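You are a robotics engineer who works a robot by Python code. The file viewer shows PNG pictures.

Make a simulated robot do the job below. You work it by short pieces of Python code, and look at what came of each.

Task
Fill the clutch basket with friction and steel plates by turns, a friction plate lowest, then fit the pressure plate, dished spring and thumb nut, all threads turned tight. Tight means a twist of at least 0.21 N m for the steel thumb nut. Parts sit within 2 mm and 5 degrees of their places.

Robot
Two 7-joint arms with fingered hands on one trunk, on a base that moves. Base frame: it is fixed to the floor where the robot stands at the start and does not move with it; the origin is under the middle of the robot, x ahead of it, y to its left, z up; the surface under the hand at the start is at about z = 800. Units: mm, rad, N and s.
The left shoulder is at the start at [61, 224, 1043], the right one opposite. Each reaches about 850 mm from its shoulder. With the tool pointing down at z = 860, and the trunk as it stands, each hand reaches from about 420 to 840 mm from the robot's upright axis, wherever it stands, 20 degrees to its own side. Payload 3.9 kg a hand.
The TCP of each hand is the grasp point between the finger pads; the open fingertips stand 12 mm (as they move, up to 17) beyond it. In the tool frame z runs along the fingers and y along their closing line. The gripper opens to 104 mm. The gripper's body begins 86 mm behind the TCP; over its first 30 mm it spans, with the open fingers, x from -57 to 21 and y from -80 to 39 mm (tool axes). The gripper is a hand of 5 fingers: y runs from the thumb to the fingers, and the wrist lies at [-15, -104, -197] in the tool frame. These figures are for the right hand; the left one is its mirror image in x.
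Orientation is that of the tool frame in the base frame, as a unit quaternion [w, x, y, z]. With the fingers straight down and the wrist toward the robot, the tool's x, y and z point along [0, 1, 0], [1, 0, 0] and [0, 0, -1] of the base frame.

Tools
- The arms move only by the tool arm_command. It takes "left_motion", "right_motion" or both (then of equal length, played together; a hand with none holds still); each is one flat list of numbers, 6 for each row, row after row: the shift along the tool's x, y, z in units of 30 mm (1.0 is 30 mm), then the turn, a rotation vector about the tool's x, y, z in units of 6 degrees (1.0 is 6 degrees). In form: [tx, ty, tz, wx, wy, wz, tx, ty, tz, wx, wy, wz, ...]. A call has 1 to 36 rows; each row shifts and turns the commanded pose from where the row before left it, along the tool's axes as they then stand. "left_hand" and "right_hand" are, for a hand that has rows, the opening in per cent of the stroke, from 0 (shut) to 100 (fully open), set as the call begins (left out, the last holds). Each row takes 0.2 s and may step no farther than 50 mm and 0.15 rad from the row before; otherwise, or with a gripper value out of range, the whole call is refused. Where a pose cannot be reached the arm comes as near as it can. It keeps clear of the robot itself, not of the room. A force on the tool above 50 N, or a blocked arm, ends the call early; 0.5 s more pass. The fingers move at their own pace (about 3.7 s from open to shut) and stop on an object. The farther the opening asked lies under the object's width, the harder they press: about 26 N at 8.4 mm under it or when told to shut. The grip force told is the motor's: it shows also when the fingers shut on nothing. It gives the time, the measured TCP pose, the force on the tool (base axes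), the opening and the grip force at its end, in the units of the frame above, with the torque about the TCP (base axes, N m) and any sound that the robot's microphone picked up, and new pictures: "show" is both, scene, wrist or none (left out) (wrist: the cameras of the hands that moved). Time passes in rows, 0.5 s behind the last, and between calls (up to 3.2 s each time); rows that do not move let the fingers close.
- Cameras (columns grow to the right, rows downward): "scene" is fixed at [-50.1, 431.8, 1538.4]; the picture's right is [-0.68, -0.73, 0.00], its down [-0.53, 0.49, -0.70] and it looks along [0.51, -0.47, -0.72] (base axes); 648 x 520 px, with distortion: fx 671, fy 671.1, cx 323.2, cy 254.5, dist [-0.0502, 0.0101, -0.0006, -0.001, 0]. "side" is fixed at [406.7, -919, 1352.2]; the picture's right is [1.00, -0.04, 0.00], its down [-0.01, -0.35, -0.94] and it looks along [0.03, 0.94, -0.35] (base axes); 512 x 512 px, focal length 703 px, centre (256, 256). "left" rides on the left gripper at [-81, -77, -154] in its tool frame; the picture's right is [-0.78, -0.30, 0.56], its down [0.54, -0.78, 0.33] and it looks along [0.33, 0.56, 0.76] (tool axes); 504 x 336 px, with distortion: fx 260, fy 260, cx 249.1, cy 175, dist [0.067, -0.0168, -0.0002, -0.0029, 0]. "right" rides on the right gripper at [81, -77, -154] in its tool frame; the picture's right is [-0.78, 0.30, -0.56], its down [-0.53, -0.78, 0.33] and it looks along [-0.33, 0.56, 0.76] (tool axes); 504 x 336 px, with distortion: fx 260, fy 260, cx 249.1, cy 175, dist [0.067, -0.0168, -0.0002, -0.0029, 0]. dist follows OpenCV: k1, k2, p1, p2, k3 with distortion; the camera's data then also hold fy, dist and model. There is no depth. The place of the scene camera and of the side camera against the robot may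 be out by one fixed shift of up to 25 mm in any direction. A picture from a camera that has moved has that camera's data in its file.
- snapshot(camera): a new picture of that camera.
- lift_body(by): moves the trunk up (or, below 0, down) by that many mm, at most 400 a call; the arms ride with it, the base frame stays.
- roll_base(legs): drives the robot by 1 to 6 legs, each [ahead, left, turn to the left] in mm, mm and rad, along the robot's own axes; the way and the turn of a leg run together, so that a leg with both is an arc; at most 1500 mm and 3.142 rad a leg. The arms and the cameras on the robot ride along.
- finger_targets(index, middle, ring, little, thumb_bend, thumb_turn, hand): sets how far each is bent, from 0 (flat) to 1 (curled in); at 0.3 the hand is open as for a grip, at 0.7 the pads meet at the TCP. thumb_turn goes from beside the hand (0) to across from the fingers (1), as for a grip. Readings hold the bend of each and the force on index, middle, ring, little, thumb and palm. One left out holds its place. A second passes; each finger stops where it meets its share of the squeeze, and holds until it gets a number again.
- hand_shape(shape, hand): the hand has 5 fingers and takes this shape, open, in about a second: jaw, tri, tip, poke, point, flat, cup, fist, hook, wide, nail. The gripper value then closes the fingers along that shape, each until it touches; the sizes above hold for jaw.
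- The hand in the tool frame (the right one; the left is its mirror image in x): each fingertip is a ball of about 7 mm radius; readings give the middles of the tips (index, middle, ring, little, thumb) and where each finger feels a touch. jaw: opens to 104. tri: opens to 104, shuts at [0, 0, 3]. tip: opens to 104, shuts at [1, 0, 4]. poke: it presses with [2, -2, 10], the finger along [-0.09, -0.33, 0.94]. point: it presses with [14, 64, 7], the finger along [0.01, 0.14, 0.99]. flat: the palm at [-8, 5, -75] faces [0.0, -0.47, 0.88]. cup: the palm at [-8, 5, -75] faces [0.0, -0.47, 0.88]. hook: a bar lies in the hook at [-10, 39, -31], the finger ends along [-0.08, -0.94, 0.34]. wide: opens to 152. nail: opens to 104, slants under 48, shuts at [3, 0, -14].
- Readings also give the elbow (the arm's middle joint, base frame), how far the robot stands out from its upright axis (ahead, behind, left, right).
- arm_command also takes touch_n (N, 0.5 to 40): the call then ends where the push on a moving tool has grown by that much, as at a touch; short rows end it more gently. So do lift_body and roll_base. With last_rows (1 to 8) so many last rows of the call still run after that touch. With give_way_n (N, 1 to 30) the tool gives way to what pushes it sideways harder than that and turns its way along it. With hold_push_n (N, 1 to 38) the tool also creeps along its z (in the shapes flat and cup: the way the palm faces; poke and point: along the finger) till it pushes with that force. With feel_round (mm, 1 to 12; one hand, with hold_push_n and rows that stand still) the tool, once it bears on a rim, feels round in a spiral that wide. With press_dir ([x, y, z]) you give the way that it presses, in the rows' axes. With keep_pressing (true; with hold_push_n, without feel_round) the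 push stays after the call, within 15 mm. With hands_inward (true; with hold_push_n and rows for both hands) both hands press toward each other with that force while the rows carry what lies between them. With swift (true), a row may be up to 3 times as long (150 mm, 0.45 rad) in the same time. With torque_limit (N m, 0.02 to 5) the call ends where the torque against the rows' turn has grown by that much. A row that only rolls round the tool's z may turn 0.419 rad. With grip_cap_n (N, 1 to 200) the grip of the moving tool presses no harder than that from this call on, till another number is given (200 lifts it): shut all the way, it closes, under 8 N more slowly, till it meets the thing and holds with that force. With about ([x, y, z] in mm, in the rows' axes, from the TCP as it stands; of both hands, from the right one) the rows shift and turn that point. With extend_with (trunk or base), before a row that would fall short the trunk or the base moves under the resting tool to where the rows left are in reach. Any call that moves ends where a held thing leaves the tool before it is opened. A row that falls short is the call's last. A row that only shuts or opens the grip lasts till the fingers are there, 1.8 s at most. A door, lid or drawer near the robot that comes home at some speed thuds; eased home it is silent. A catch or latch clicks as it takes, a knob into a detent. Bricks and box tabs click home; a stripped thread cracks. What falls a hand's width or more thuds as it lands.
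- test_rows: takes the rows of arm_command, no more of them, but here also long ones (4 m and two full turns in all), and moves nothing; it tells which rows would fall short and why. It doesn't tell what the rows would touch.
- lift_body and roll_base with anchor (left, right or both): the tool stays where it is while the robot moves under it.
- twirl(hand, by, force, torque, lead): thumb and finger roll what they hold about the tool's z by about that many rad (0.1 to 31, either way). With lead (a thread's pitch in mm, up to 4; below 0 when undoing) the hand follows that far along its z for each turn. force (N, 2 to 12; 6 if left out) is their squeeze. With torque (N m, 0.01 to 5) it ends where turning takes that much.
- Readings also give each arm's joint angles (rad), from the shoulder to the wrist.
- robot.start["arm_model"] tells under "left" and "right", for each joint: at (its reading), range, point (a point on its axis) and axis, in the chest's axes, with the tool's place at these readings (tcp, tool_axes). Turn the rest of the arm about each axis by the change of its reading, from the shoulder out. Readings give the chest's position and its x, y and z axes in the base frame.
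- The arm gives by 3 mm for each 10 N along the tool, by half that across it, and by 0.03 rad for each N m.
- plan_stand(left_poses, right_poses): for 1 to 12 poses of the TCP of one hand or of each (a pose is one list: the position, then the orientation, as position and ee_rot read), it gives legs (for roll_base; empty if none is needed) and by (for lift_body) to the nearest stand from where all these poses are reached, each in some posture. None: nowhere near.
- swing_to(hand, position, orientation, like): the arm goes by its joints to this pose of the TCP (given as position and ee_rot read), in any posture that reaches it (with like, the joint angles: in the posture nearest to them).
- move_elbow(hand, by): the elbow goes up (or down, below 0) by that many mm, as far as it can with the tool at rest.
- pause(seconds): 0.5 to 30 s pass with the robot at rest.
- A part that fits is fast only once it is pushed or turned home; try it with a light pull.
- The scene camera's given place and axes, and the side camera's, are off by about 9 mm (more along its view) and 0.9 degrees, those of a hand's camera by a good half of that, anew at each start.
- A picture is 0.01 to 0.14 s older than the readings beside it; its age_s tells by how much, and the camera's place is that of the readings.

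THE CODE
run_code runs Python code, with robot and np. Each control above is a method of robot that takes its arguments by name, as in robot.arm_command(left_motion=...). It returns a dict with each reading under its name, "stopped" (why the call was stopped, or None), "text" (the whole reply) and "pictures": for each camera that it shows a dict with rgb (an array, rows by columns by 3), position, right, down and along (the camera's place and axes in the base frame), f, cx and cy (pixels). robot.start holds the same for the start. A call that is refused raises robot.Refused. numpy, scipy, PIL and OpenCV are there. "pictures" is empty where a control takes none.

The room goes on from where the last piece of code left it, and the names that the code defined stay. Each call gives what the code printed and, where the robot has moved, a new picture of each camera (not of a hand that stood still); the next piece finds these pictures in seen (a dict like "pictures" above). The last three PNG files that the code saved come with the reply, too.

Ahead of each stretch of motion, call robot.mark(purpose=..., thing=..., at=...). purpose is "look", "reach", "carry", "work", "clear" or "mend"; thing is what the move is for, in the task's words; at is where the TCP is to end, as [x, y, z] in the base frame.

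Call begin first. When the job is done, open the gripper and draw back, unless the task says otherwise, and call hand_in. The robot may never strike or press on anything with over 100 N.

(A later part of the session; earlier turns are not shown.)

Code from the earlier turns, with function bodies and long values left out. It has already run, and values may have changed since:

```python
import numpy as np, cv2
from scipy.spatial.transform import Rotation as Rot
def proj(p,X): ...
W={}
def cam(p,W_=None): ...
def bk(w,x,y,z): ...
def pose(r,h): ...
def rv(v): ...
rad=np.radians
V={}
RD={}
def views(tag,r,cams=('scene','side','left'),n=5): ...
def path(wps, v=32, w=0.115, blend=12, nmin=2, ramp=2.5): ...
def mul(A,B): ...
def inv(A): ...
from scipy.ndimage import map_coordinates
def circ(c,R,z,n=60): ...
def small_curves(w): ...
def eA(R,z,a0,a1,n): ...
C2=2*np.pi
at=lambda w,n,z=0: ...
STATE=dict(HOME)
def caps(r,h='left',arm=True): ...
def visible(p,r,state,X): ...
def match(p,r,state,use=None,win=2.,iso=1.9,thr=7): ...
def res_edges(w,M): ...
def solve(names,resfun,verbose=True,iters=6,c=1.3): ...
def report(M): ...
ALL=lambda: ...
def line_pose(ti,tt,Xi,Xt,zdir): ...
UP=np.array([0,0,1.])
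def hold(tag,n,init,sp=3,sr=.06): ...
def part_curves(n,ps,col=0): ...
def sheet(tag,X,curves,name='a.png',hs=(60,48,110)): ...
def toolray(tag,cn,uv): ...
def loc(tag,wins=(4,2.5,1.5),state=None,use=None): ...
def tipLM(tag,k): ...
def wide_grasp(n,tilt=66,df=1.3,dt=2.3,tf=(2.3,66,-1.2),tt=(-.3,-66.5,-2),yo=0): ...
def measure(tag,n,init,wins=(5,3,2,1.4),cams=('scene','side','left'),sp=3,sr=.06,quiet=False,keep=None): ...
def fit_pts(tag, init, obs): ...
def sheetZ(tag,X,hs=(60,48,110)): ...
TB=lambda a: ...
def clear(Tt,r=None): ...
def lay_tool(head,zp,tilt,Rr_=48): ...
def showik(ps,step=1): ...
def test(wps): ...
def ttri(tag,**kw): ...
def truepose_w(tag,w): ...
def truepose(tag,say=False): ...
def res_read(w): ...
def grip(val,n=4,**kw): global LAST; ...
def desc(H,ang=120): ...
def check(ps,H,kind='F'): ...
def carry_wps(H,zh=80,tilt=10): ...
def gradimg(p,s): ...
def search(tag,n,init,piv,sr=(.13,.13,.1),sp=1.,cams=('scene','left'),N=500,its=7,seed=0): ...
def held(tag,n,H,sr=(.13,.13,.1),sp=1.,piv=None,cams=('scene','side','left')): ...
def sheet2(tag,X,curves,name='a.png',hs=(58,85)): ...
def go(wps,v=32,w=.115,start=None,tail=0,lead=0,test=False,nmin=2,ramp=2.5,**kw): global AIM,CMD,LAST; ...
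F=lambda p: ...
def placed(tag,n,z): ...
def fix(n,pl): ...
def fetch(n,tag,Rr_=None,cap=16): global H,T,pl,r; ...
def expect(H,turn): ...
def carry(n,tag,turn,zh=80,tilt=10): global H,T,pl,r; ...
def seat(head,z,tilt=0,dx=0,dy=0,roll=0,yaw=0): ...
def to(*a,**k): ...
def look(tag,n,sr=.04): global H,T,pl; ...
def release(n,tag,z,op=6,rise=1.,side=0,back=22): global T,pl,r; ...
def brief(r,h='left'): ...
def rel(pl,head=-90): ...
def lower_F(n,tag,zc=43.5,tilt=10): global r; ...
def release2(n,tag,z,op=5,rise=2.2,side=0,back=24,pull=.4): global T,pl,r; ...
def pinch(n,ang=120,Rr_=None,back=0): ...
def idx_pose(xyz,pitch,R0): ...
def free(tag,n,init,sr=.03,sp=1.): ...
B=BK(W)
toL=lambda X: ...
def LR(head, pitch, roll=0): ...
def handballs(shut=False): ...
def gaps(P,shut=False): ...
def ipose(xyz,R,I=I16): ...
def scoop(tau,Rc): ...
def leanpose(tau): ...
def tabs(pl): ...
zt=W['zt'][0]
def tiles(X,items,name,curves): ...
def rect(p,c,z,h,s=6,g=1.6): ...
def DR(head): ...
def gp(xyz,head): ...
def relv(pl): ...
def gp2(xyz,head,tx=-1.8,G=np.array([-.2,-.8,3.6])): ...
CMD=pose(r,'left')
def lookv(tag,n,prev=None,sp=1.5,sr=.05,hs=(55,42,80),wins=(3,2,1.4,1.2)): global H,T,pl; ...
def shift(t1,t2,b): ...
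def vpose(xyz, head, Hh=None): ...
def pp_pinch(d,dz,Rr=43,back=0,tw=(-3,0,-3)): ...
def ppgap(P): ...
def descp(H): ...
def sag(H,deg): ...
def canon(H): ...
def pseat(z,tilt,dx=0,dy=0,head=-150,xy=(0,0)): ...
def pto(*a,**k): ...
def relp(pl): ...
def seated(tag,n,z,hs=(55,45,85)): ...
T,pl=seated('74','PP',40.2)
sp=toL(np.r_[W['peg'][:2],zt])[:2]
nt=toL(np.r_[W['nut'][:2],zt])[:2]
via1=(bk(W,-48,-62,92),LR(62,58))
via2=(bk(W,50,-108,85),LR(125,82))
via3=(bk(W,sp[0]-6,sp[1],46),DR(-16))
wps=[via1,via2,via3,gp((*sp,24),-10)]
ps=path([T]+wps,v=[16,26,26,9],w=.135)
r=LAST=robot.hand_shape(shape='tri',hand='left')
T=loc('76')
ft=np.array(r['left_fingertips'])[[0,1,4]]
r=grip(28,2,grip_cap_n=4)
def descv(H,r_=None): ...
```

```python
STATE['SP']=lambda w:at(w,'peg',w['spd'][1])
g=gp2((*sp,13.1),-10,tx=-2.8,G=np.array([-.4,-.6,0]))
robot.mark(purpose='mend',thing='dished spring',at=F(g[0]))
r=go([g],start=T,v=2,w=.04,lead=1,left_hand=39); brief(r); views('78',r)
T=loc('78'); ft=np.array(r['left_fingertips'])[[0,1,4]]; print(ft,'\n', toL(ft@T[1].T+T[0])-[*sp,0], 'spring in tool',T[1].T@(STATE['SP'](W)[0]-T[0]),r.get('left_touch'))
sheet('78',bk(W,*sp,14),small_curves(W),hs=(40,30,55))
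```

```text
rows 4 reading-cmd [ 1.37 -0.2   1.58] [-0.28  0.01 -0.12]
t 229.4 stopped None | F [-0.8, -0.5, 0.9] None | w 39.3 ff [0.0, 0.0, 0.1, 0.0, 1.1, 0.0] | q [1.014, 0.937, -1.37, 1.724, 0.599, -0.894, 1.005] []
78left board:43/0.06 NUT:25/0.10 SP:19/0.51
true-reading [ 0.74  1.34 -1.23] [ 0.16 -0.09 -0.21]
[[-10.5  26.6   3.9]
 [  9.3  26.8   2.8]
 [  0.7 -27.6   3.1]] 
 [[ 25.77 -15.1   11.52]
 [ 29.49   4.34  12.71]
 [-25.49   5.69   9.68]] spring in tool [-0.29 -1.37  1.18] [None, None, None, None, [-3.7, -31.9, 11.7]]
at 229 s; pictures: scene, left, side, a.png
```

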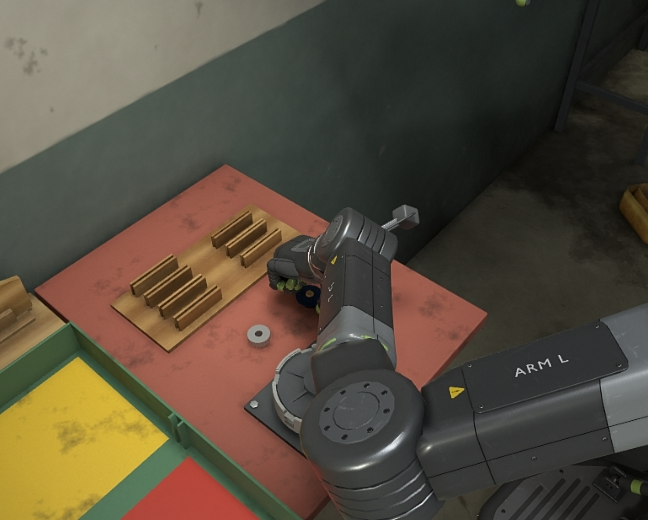

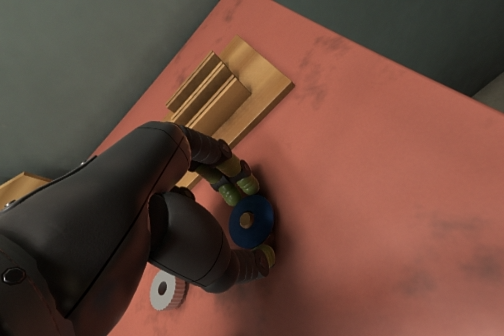

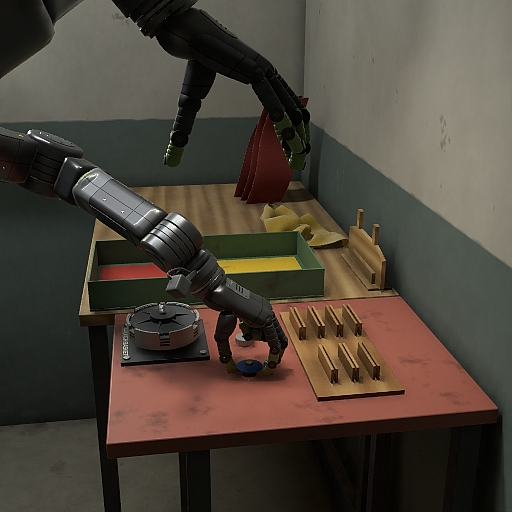

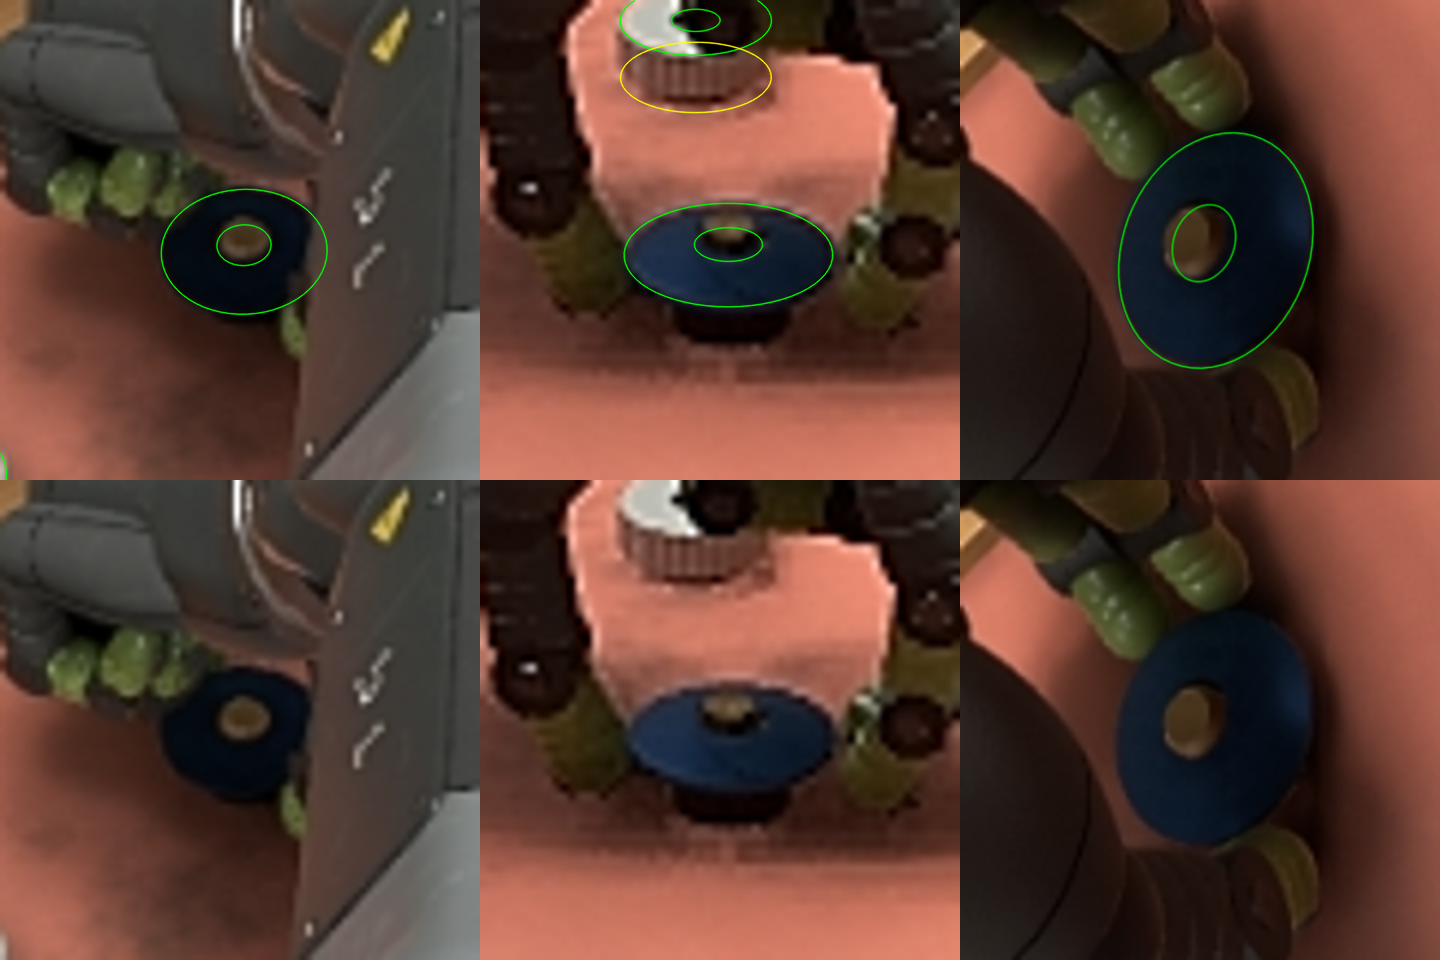

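```python
pv=np.array([0,-31.9,11.7]); R1=T[1]@rv([rad(1.2),0,0]); P1=(T[0]+T[1]@pv-R1@pv-.5*T[1][:,1],R1)
r=go([P1],start=T,v=2,w=.03); brief(r); views('79',r,('left',))
T=loc('79'); Hs=mul(inv(T),STATE['SP'](W)); descv(Hs)
zf=(np.array([0,23,3.6])-Hs[0])@Hs[1][:,2]; print('fingers under rim middle',zf)
if -3.0<zf<-1.5:
    r=grip(29,2,grip_cap_n=3); brief(r); views('80',r); print(r['left_fingertips'],r.get('left_touch'),r['left_finger_force'])
    H=Hs; STATE.pop('SP'); e=lookv('80','SP',hs=(40,30,55),sr=.1)
```

```text
rows 2 reading-cmd [ 1.09 -0.12  1.76] [-0.32 -0.22 -0.04]
t 230.0 stopped None | F [-0.1, -0.5, 1.2] None | w 39.3 ff [0.0, 0.0, 0.0, 0.1, 0.6, 0.1] | q [1.021, 0.934, -1.372, 1.716, 0.628, -0.901, 0.988] []
79left board:41/0.08 NUT:25/0.07 SP:18/0.33
true-reading [ 0.51  0.71 -1.38] [-0.36 -0.26 -0.28]
origin in tool [ 0.29 -0.64  0.56] axis lean (deg x,y) [ 0.3  -2.06]
tips: height [-2.3  -1.3  -3.51] radial vec [[-10.8, 27.3], [9.0, 27.5], [0.4, -26.8]] R [29.39 28.93 26.86]
fingers under rim middle -2.185713786693669
t 231.2 stopped None | F [-0.8, 0.3, 0.1] [-0.97, 0.09, 0.24] | w 35.0 ff [0.7, 0.5, 0.0, 0.1, 2.6, 0.0] | q [1.021, 0.934, -1.372, 1.717, 0.627, -0.901, 0.988] []
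[[-9.1, 22.7, 2.8], [9.2, 23.4, 3.4], [24.9, -7.1, -59.9], [36.6, -6.9, -65.9], [0.4, -24.1, 2.7]] [[-8.2, 17.1, -0.4], [6.1, 17.3, 1.6], None, None, [-0.3, -19.9, 0.6]] 2.9
80left board:44/0.08 NUT:24/0.09
true-reading [0.72 0.15 0.77] [-0.11 -0.22 -0.09]
h80SP [0.7478, 0.0867, 0.1577, -0.0056, -0.0101, -0.0001] +- [0.2162, 0.1667, 0.1711, 0.0084, 0.0132, 0.1]
scene SP:10/0.20
side SP:22/0.23
80left board:43/0.11 NUT:24/0.08 SP:14/0.28
true-reading [0.68 0.42 0.77] [-0.24 -0.21 -0.17]
origin in tool [0.15 0.17 0.43] axis lean (deg x,y) [ 0.13 -1.46]
tips: height [-1.77 -2.4  -2.89] radial vec [[-9.3, 22.6], [9.0, 23.3], [0.2, -24.2]] R [24.41 24.99 24.2 ]
part at [ 125.93 -119.61   12.81] lean [-0.46  0.05]
at 231 s; pictures: scene, left, side, a.png
```

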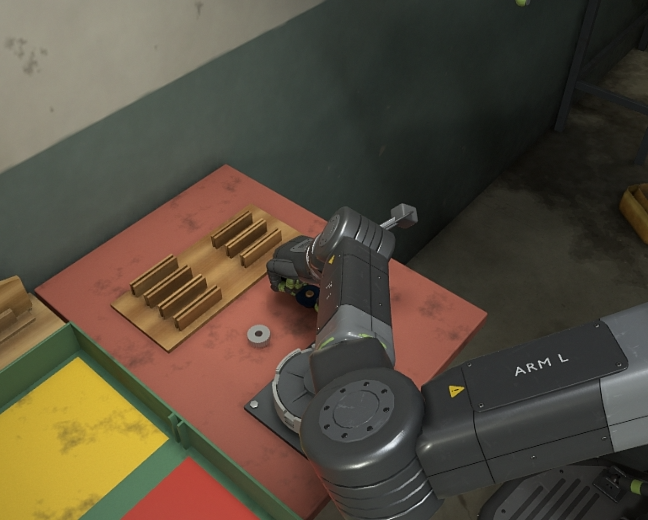

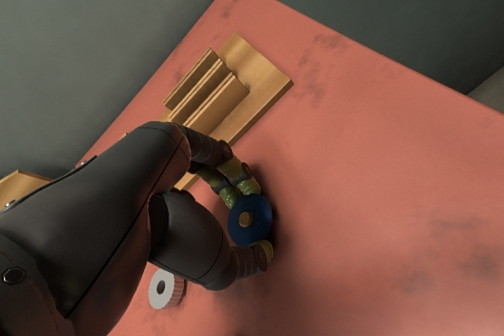

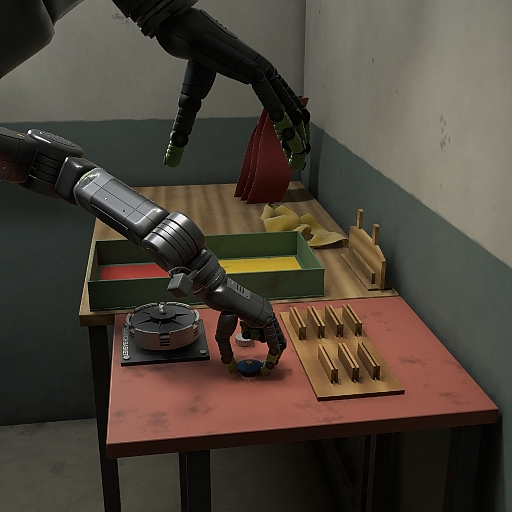

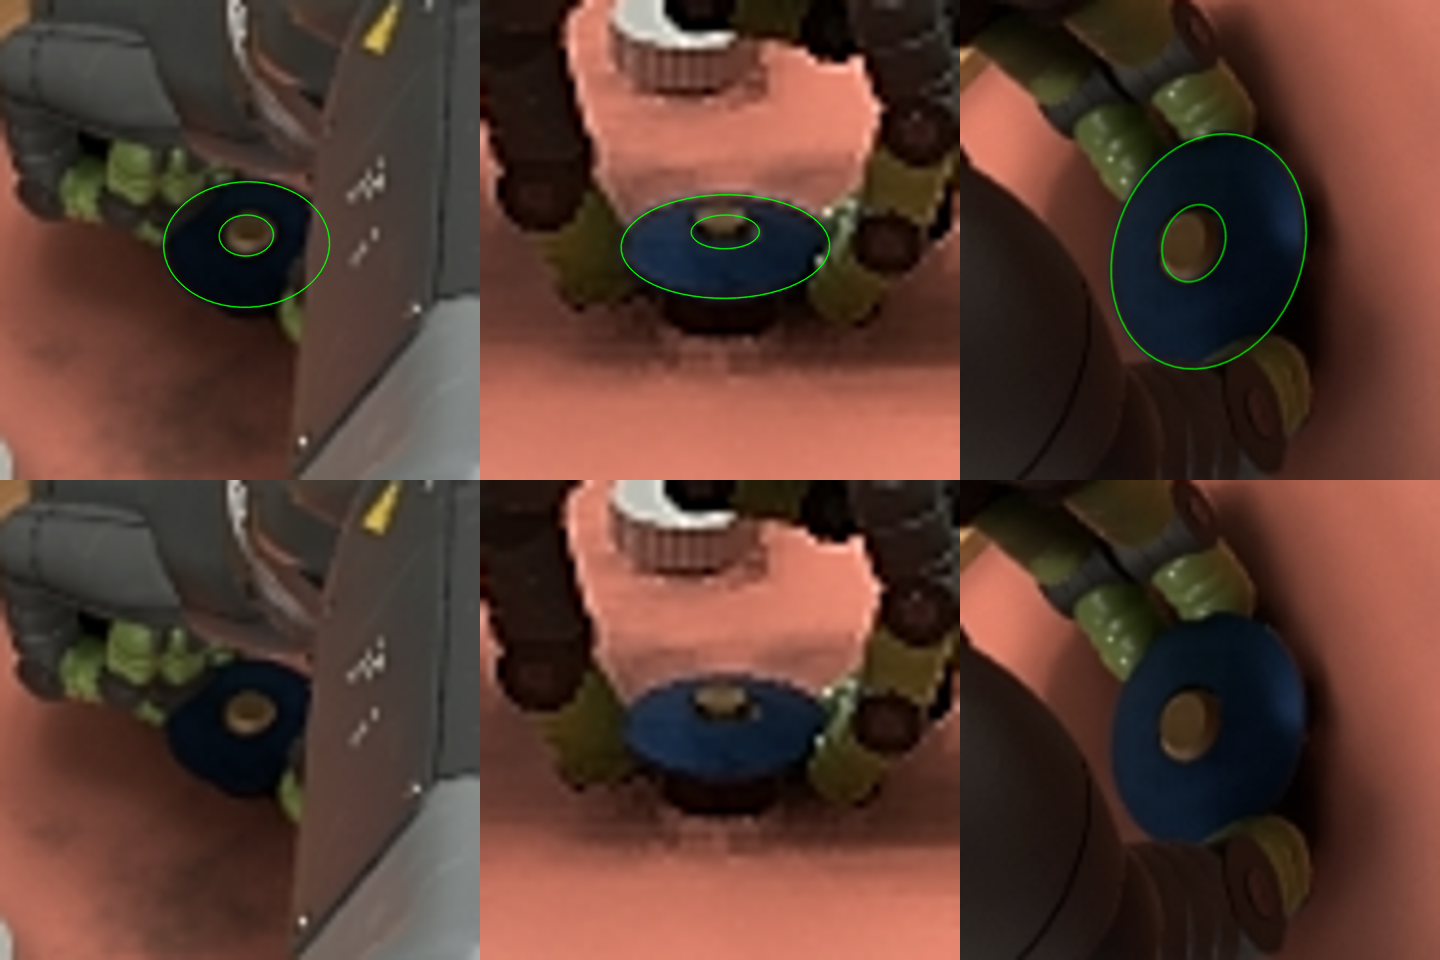

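```python
robot.mark(purpose='carry',thing='dished spring',at=F(bk(W,0,0,61)))
d=-.8*T[1][:,1]
r=go([(T[0]+d+1.5*UP,T[1]),(T[0]+d+10*UP,T[1])],start=T,v=[1.5,4]); print(r['left_fingertips'],r.get('left_touch'),r['left_finger_force'])
e=lookv('81','SP',hs=(40,30,55),sr=.1)
```

```text
rows 6 reading-cmd [1.13 1.42 0.38] [-0.25 -0.3  -0.04]
[[-9.4, 21.0, 3.4], [9.4, 23.1, 3.0], [25.3, -6.2, -61.4], [36.2, -7.2, -66.7], [-0.3, -21.1, 1.3]] None 3.3
t 232.8 stopped None | F [0.1, -0.3, 0.4] None | w 31.9 ff [0.1, 0.1, 0.1, 0.0, 0.2, 0.0] | q [1.033, 0.944, -1.365, 1.738, 0.642, -0.922, 0.983] []
81left board:44/0.08 NUT:25/0.07
true-reading [ 0.92 -1.21 -0.06] [-0.12 -0.11 -0.11]
h81SP [3.2592, 0.0572, 1.0377, -0.0092, -0.1253, -0.0014] +- [0.3307, 0.1714, 0.2225, 0.0141, 0.0192, 0.0998]
scene SP:9/0.05
side SP:13/0.12
81left board:44/0.08 NUT:25/0.07 SP:2/0.52
true-reading [ 0.94 -1.26 -0.06] [-0.1  -0.11 -0.09]
origin in tool [ 0.43  3.43 -0.5 ] axis lean (deg x,y) [-0.02  5.73]
tips: height [-5.64 -5.44  0.67] radial vec [[-9.8, 17.0], [9.0, 19.1], [-0.7, -24.5]] R [19.72 21.21 24.6 ]
part at [ 128.6  -120.82   24.02] lean [-7.57  1.34]
at 233 s; pictures: scene, left, side, a.png
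```

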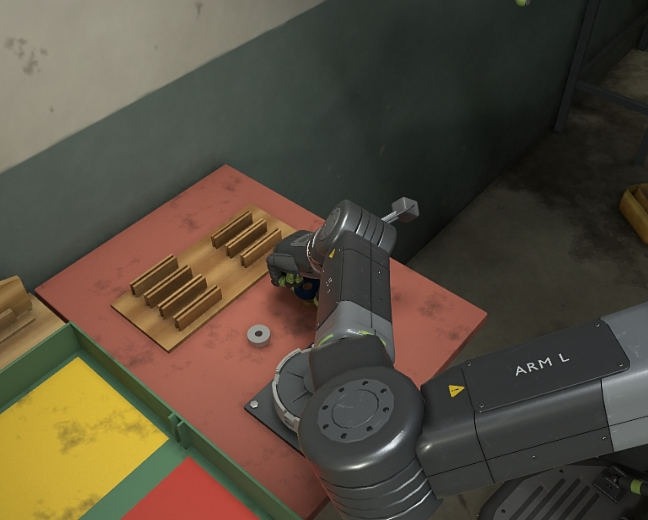

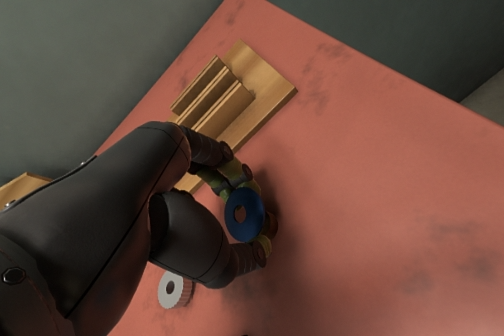

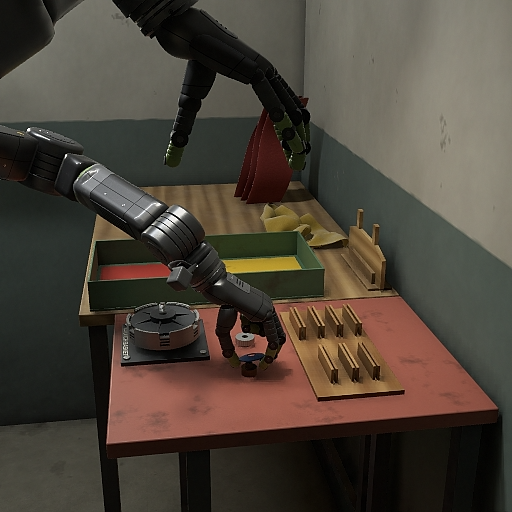

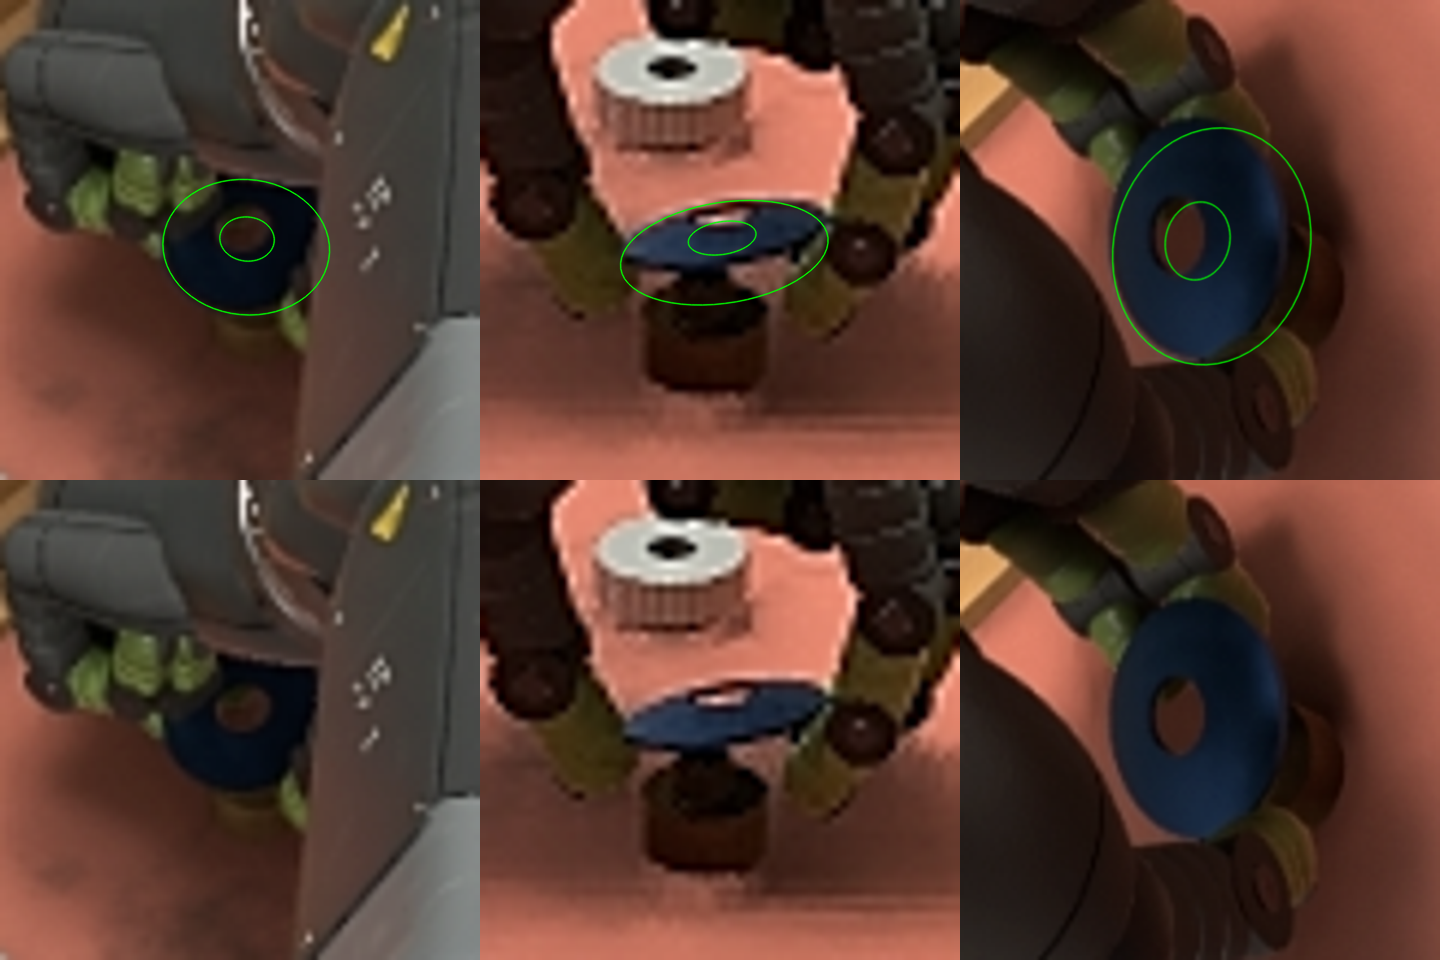

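```python
def sp_E(w): d=w['spd']; return np.vstack([eA(d[0],0,0,C2,40),eA(6.7,2.7,0,C2,16)])
def blue(p):
    f=p['f32']; return (f[...,2]-f[...,0])/(f.sum(2)+12)
def spfit(tag,init,cams=('scene','side','left'),show=True,sr=.2,spp=2.):
    # fit the rim and hole to the blue region's outline
    a=np.linspace(0,2*np.pi,72,endpoint=False); U=np.c_[np.cos(a),np.sin(a),0*a]
    Bs={c:np.clip((V[tag][c]['f32'][...,2]-V[tag][c]['f32'][...,0])/dict(scene=8,side=10,left=14)[c],-1,1).astype(np.float32) for c in cams}; qs={c:cam(V[tag][c]) for c in cams}
    mk=lambda x:(init[0]+x[:3],rv([x[3],x[4],0])@init[1])
    def score(x,o):
        c,R=mk(x); s=0
        for k in cams:
            for R_,z,sg,st in((19.94,0,1,1),(6.7,2.7,-1,3)):
                uv=proj(qs[k],c+(U[::st]*R_+[0,0,z])@R.T); t=np.roll(uv,-1,0)-np.roll(uv,1,0); n=np.c_[t[:,1],-t[:,0]]/np.linalg.norm(t,axis=1)[:,None]; n*=np.sign(((uv-uv.mean(0))*n).sum())
                g=lambda q:map_coordinates(Bs[k],[q[:,1],q[:,0]],order=1,mode='nearest')
                s+=np.maximum(sg*(g(uv-o*n)-g(uv+o*n)),0).sum()
        return -s
    rng=np.random.default_rng(0); s0=np.r_[[spp]*3,sr,sr]; X=rng.normal(size=(500,5))*s0
    for it,o in enumerate((2.5,2,1.5,1.2,1,.8,.7,.7)):
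        sc=np.array([score(x,o) for x in X]); el=X[np.argsort(sc)[:15]]; X=np.r_[el,rng.multivariate_normal(el.mean(0),np.cov(el.T)*2+np.diag((s0*.02)**2),220)]
    return mk(el[:5].mean(0))
def looks(tag,hs=(40,30,55),sr=.15):
    global T,pl,H
    if tag not in V: brief(LAST); views(tag,LAST)
    H0=H
    T=loc(tag,state=STATE|{'SP':lambda w:mul(pose(RD[tag],'left'),H0)},use=[k for k in list(STATE)+['board','base','basket'] if k!='SP'])
    pl=spfit(tag,mul(T,H0),sr=sr); H=mul(inv(T),pl); descv(H); e=relv(pl); sheet(tag,pl[0],part_curves('SP',pl),hs=hs); return e
e=looks('81')
```

```text
81left board:44/0.08 NUT:25/0.07
true-reading [ 0.92 -1.21 -0.06] [-0.12 -0.11 -0.11]
origin in tool [ 0.41  4.04 -4.25] axis lean (deg x,y) [-13.64   6.8 ]
tips: height [-11.72  -7.11  -2.54] radial vec [[-7.0, 15.6], [10.7, 18.2], [-0.1, -25.4]] R [17.46 21.12 25.63]
part at [ 129.06 -120.89   27.79] lean [-6.15 14.95]
at 233 s; pictures: a.png
```

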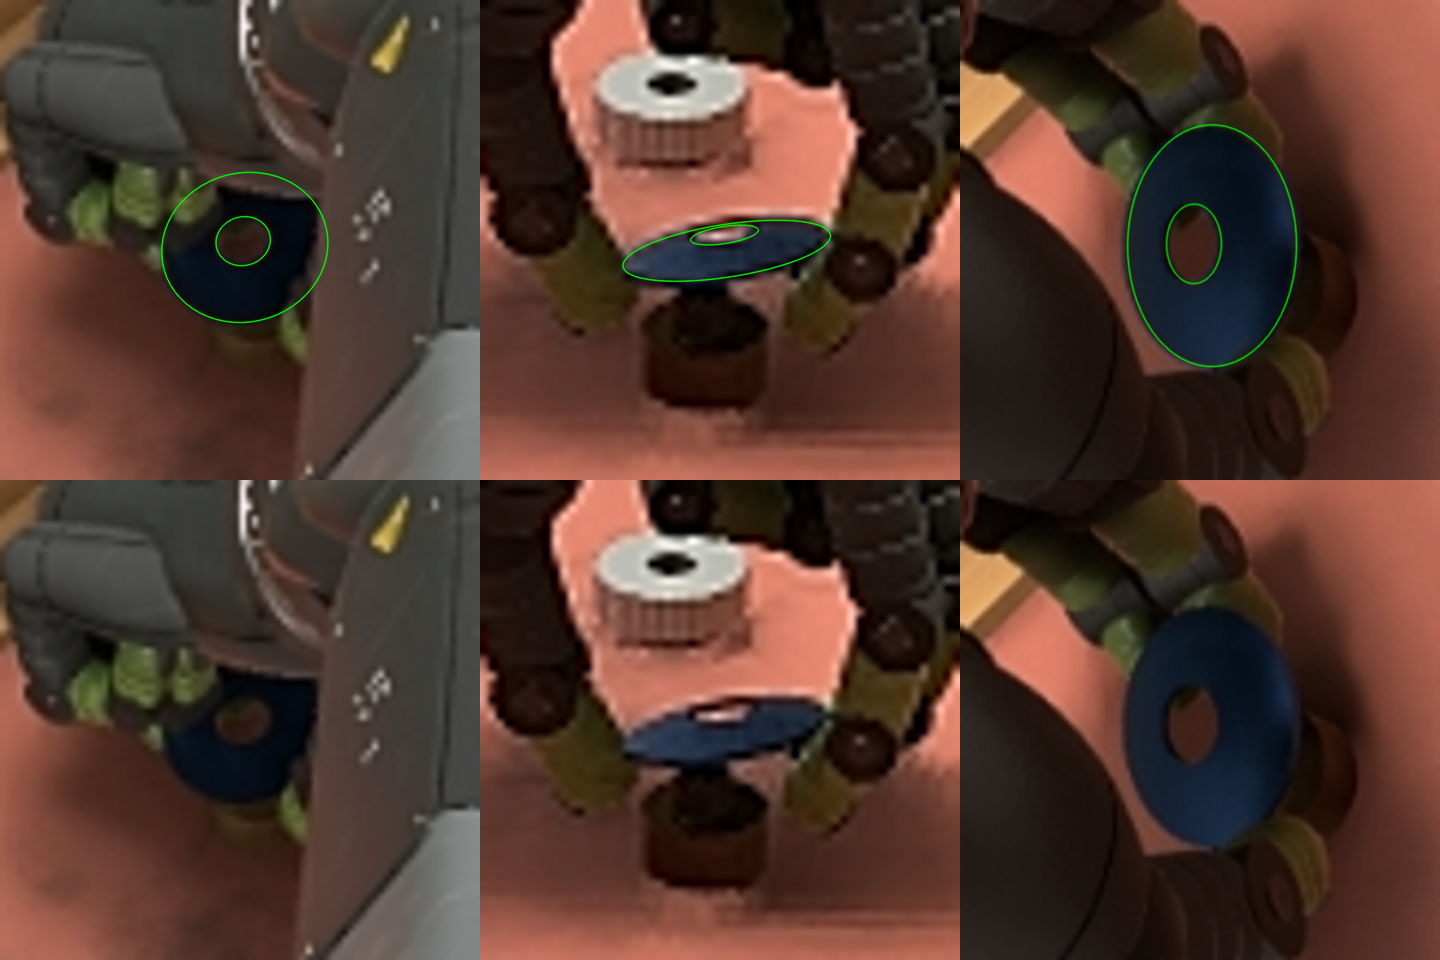

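```python
r=go([(T[0]+B[1]@[-4.2,1.1,2],T[1])],start=T,v=1.5); print(r['left_fingertips'],r.get('left_touch'),r['left_finger_force'])
e=looks('82',sr=.08)
print('hole',shift('81','82',(230,202,252,228)))
```

```text
rows 6 reading-cmd [ 1.02 -0.33 -0.45] [-0.25 -0.3  -0.04]
[[-8.7, 22.3, 4.4], [8.6, 21.6, 4.3], [25.0, -7.1, -55.9], [35.8, -7.8, -62.7], [0.0, -23.3, 2.4]] None 0.1
t 234.2 stopped stopped in row 6 (left hand): the held thing left the tool; the commanded pose is now the measured one | F [1.1, 0.3, -0.3] None | w 28.4 ff [0.0, 0.2, 0.0, 0.1, 0.0, 0.1] | q [1.031, 0.953, -1.363, 1.756, 0.639, -0.927, 0.988] []
82left base:1/0.07 board:45/0.09 NUT:18/0.07
true-reading [2.3  0.78 0.16] [-0.17 -0.   -0.12]
origin in tool [ 1.77 -1.86  2.11] axis lean (deg x,y) [-20.69  15.69]
tips: height [-12.44  -5.91   4.97] radial vec [[-6.0, 20.8], [9.0, 21.8], [-3.6, -20.1]] R [23.32 23.81 20.93]
part at [ 120.8  -117.38   22.65] lean [-13.4   23.47]
hole (array([-1.75,  6.  ]), 0.43)
at 234 s; pictures: scene, left, side, a.png
```

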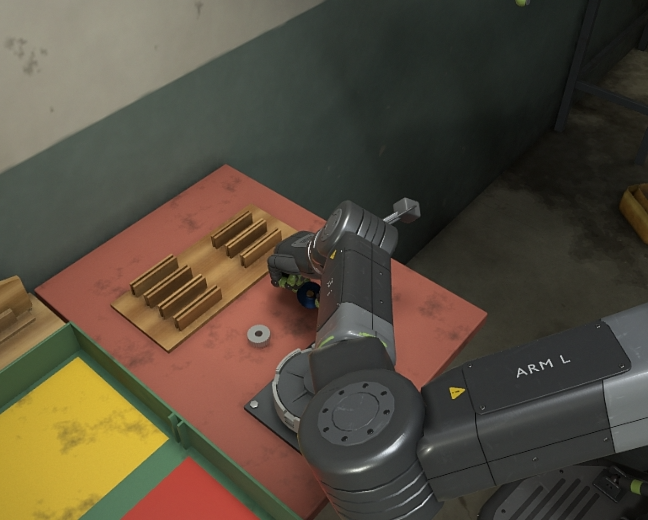

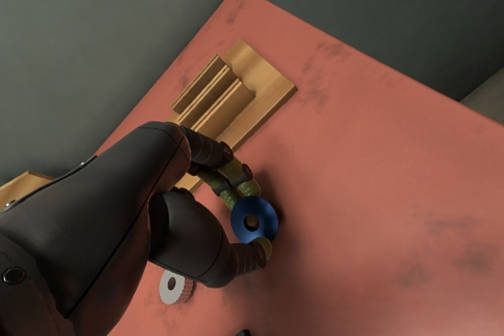

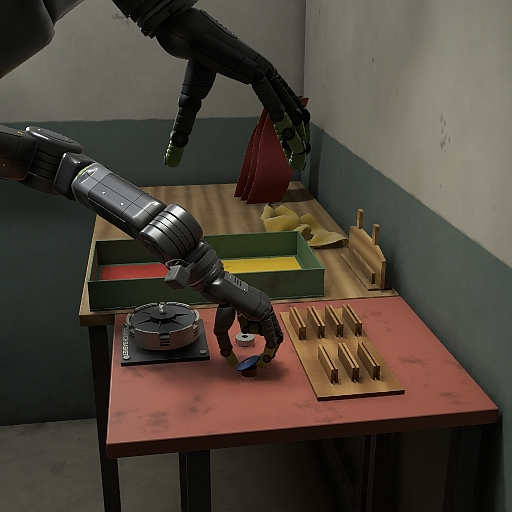

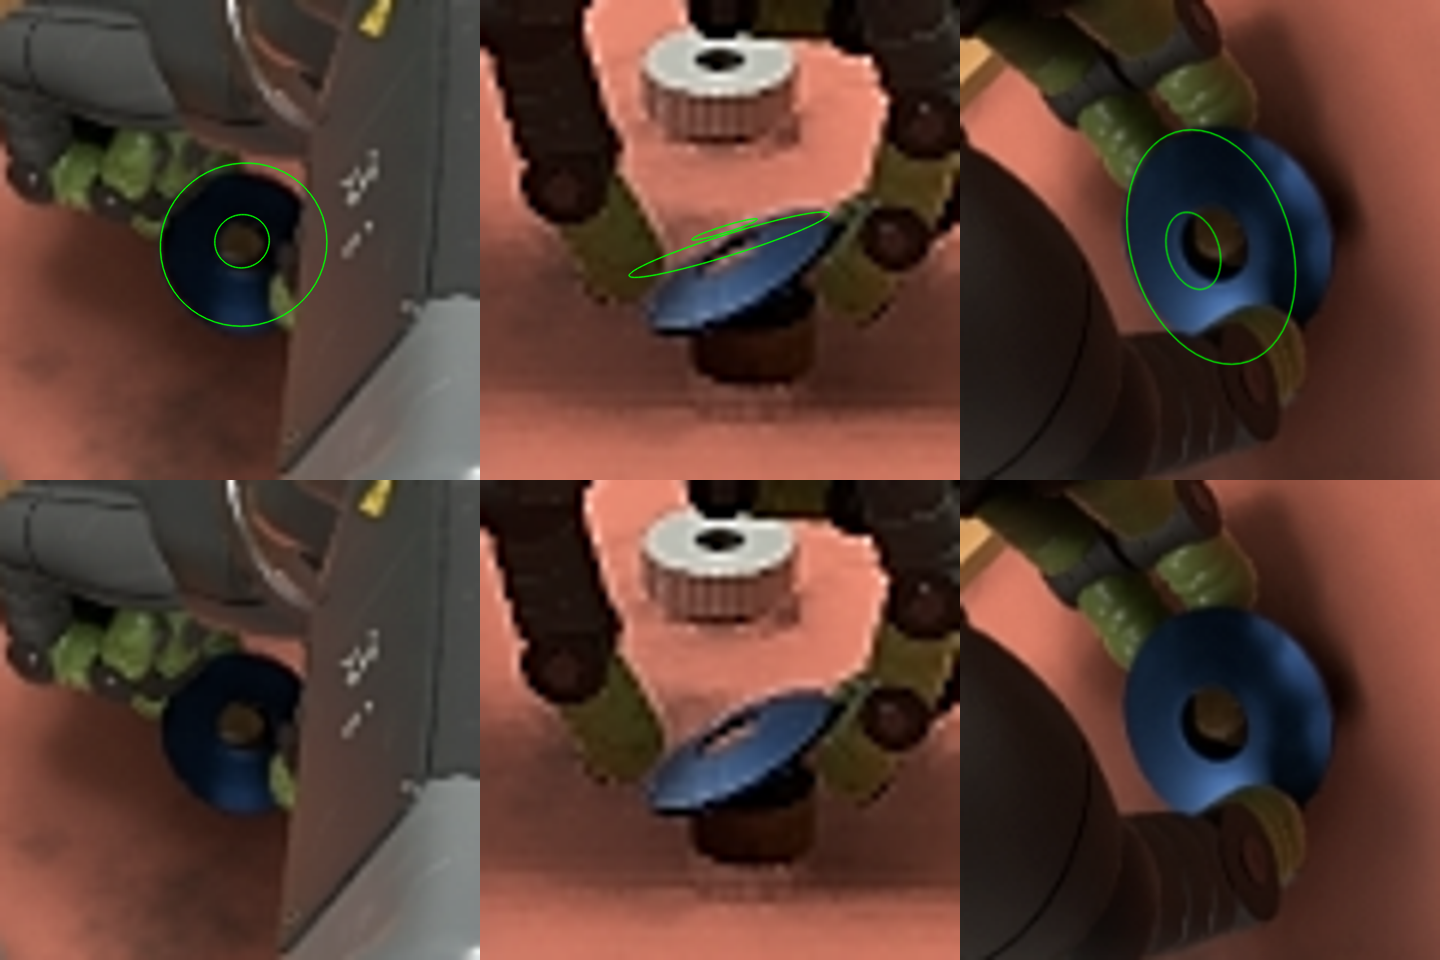

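```python
init=(bk(W,sp[0]-2,sp[1],19),B[1]@rv([0,-rad(30),0]))
pl=spfit('82',init,sr=.15); H=mul(inv(T),pl); descv(H); relv(pl); print('peg',sp, 'hole centre',toL(pl[0]+2.7*pl[1][:,2]))
sheet('82',pl[0],part_curves('SP',pl)+[(circ(W['peg'],5.8,zt+19.8),1),(circ(W['peg'],12,zt+12),2)],hs=(40,30,55)); clear(T)
tiles(np.r_[W['peg'][:2],zt+12],[(V['81']['side'],18,4),(V['81']['scene'],20,4)],'b.png',[(circ(W['peg'],5.8,zt+19.8),1),(circ(W['peg'],12,zt+12),2),(circ(W['peg'],12,zt),2)])
```

```text
origin in tool [0.6  0.09 8.02] axis lean (deg x,y) [-3.85 24.13]
tips: height [-6.7  -5.15 14.9 ] radial vec [[-8.8, 19.4], [8.3, 19.3], [-1.6, -17.1]] R [23.41 22.67 18.9 ]
part at [ 122.7  -118.92   16.81] lean [-24.71   8.39]
peg [ 124.94 -119.82] hole centre [ 121.54 -118.52   19.21]
tips x,y,z,R in basket frame
 [[ 142.78 -131.98   21.16  194.44]
 [ 145.16 -114.83   21.22  185.09]
 [ 117.91  -93.22   80.45  150.31]
 [ 118.92  -82.43   87.21  144.69]
 [  99.41 -115.33   21.66  152.26]]
at 234 s; pictures: a.png, b.png
```

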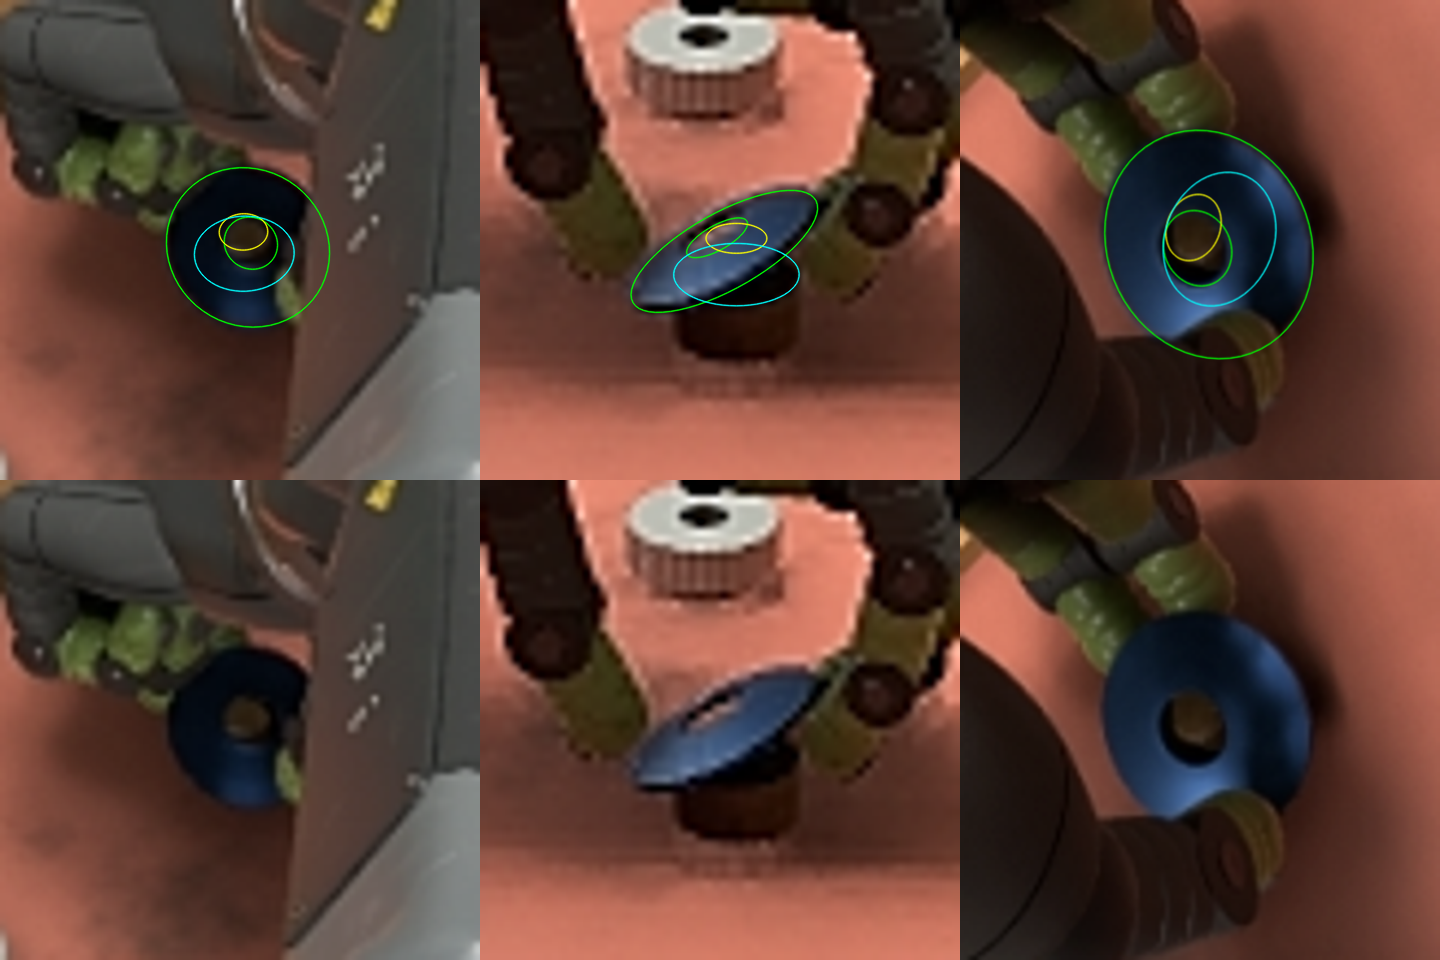

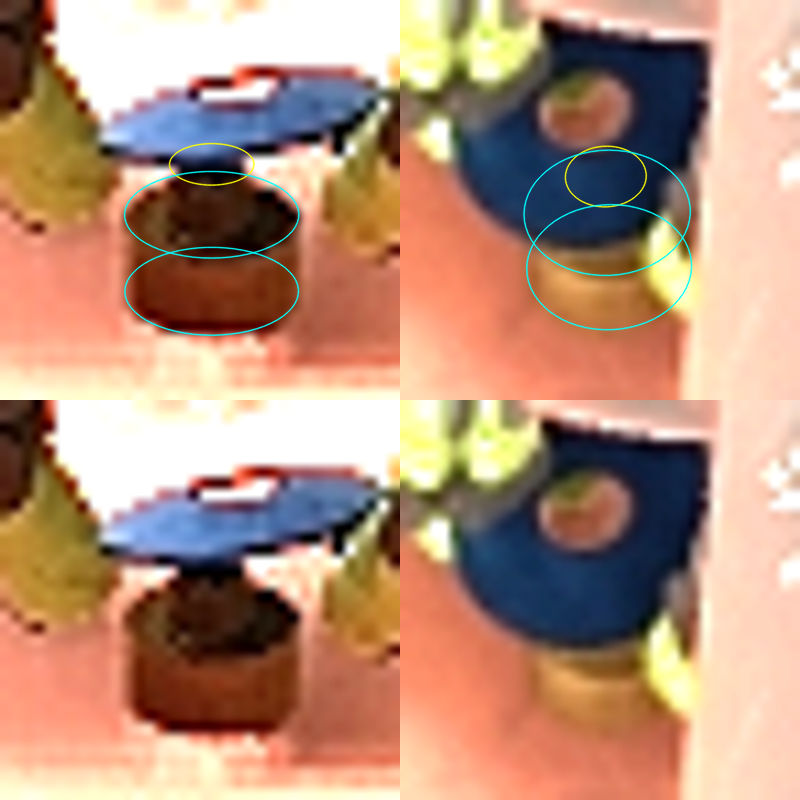

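```python
g=gp2((*sp,46),-10,tx=0,G=np.array([0,0,0.]))
robot.mark(purpose='mend',thing='dished spring',at=F(g[0]))
r=go([g],start=T,v=8,lead=3,left_hand=56); brief(r); views('83',r)
T=loc('83'); pl=spfit('83',(pl[0]-UP,pl[1]),sr=.15); relv(pl); clear(T)
sheet('83',pl[0],part_curves('SP',pl),hs=(40,30,55))
```

```text
rows 9 reading-cmd [ 0.48 -1.   -0.38] [-0.33  0.   -0.22]
t 237.0 stopped None | F [0.5, 0.0, -0.9] None | w 57.7 ff [0.0, 0.0, 0.0, 0.1, 0.1, 0.0] | q [1.08, 0.953, -1.347, 1.761, 0.731, -0.984, 0.934] []
83left base:3/0.06 board:45/0.08 NUT:15/0.05
true-reading [0.89 0.63 0.4 ] [ 0.09 -0.07 -0.03]
part at [ 121.93 -119.02   16.68] lean [-25.53   2.08]
tips x,y,z,R in basket frame
 [[ 158.03 -135.64   41.82  208.26]
 [ 160.6  -117.82   41.7   199.18]
 [ 121.23  -94.97  101.73  154.  ]
 [ 122.53  -84.23  107.71  148.69]
 [  87.87 -114.38   43.02  144.23]]
at 237 s; pictures: scene, left, side, a.png
```

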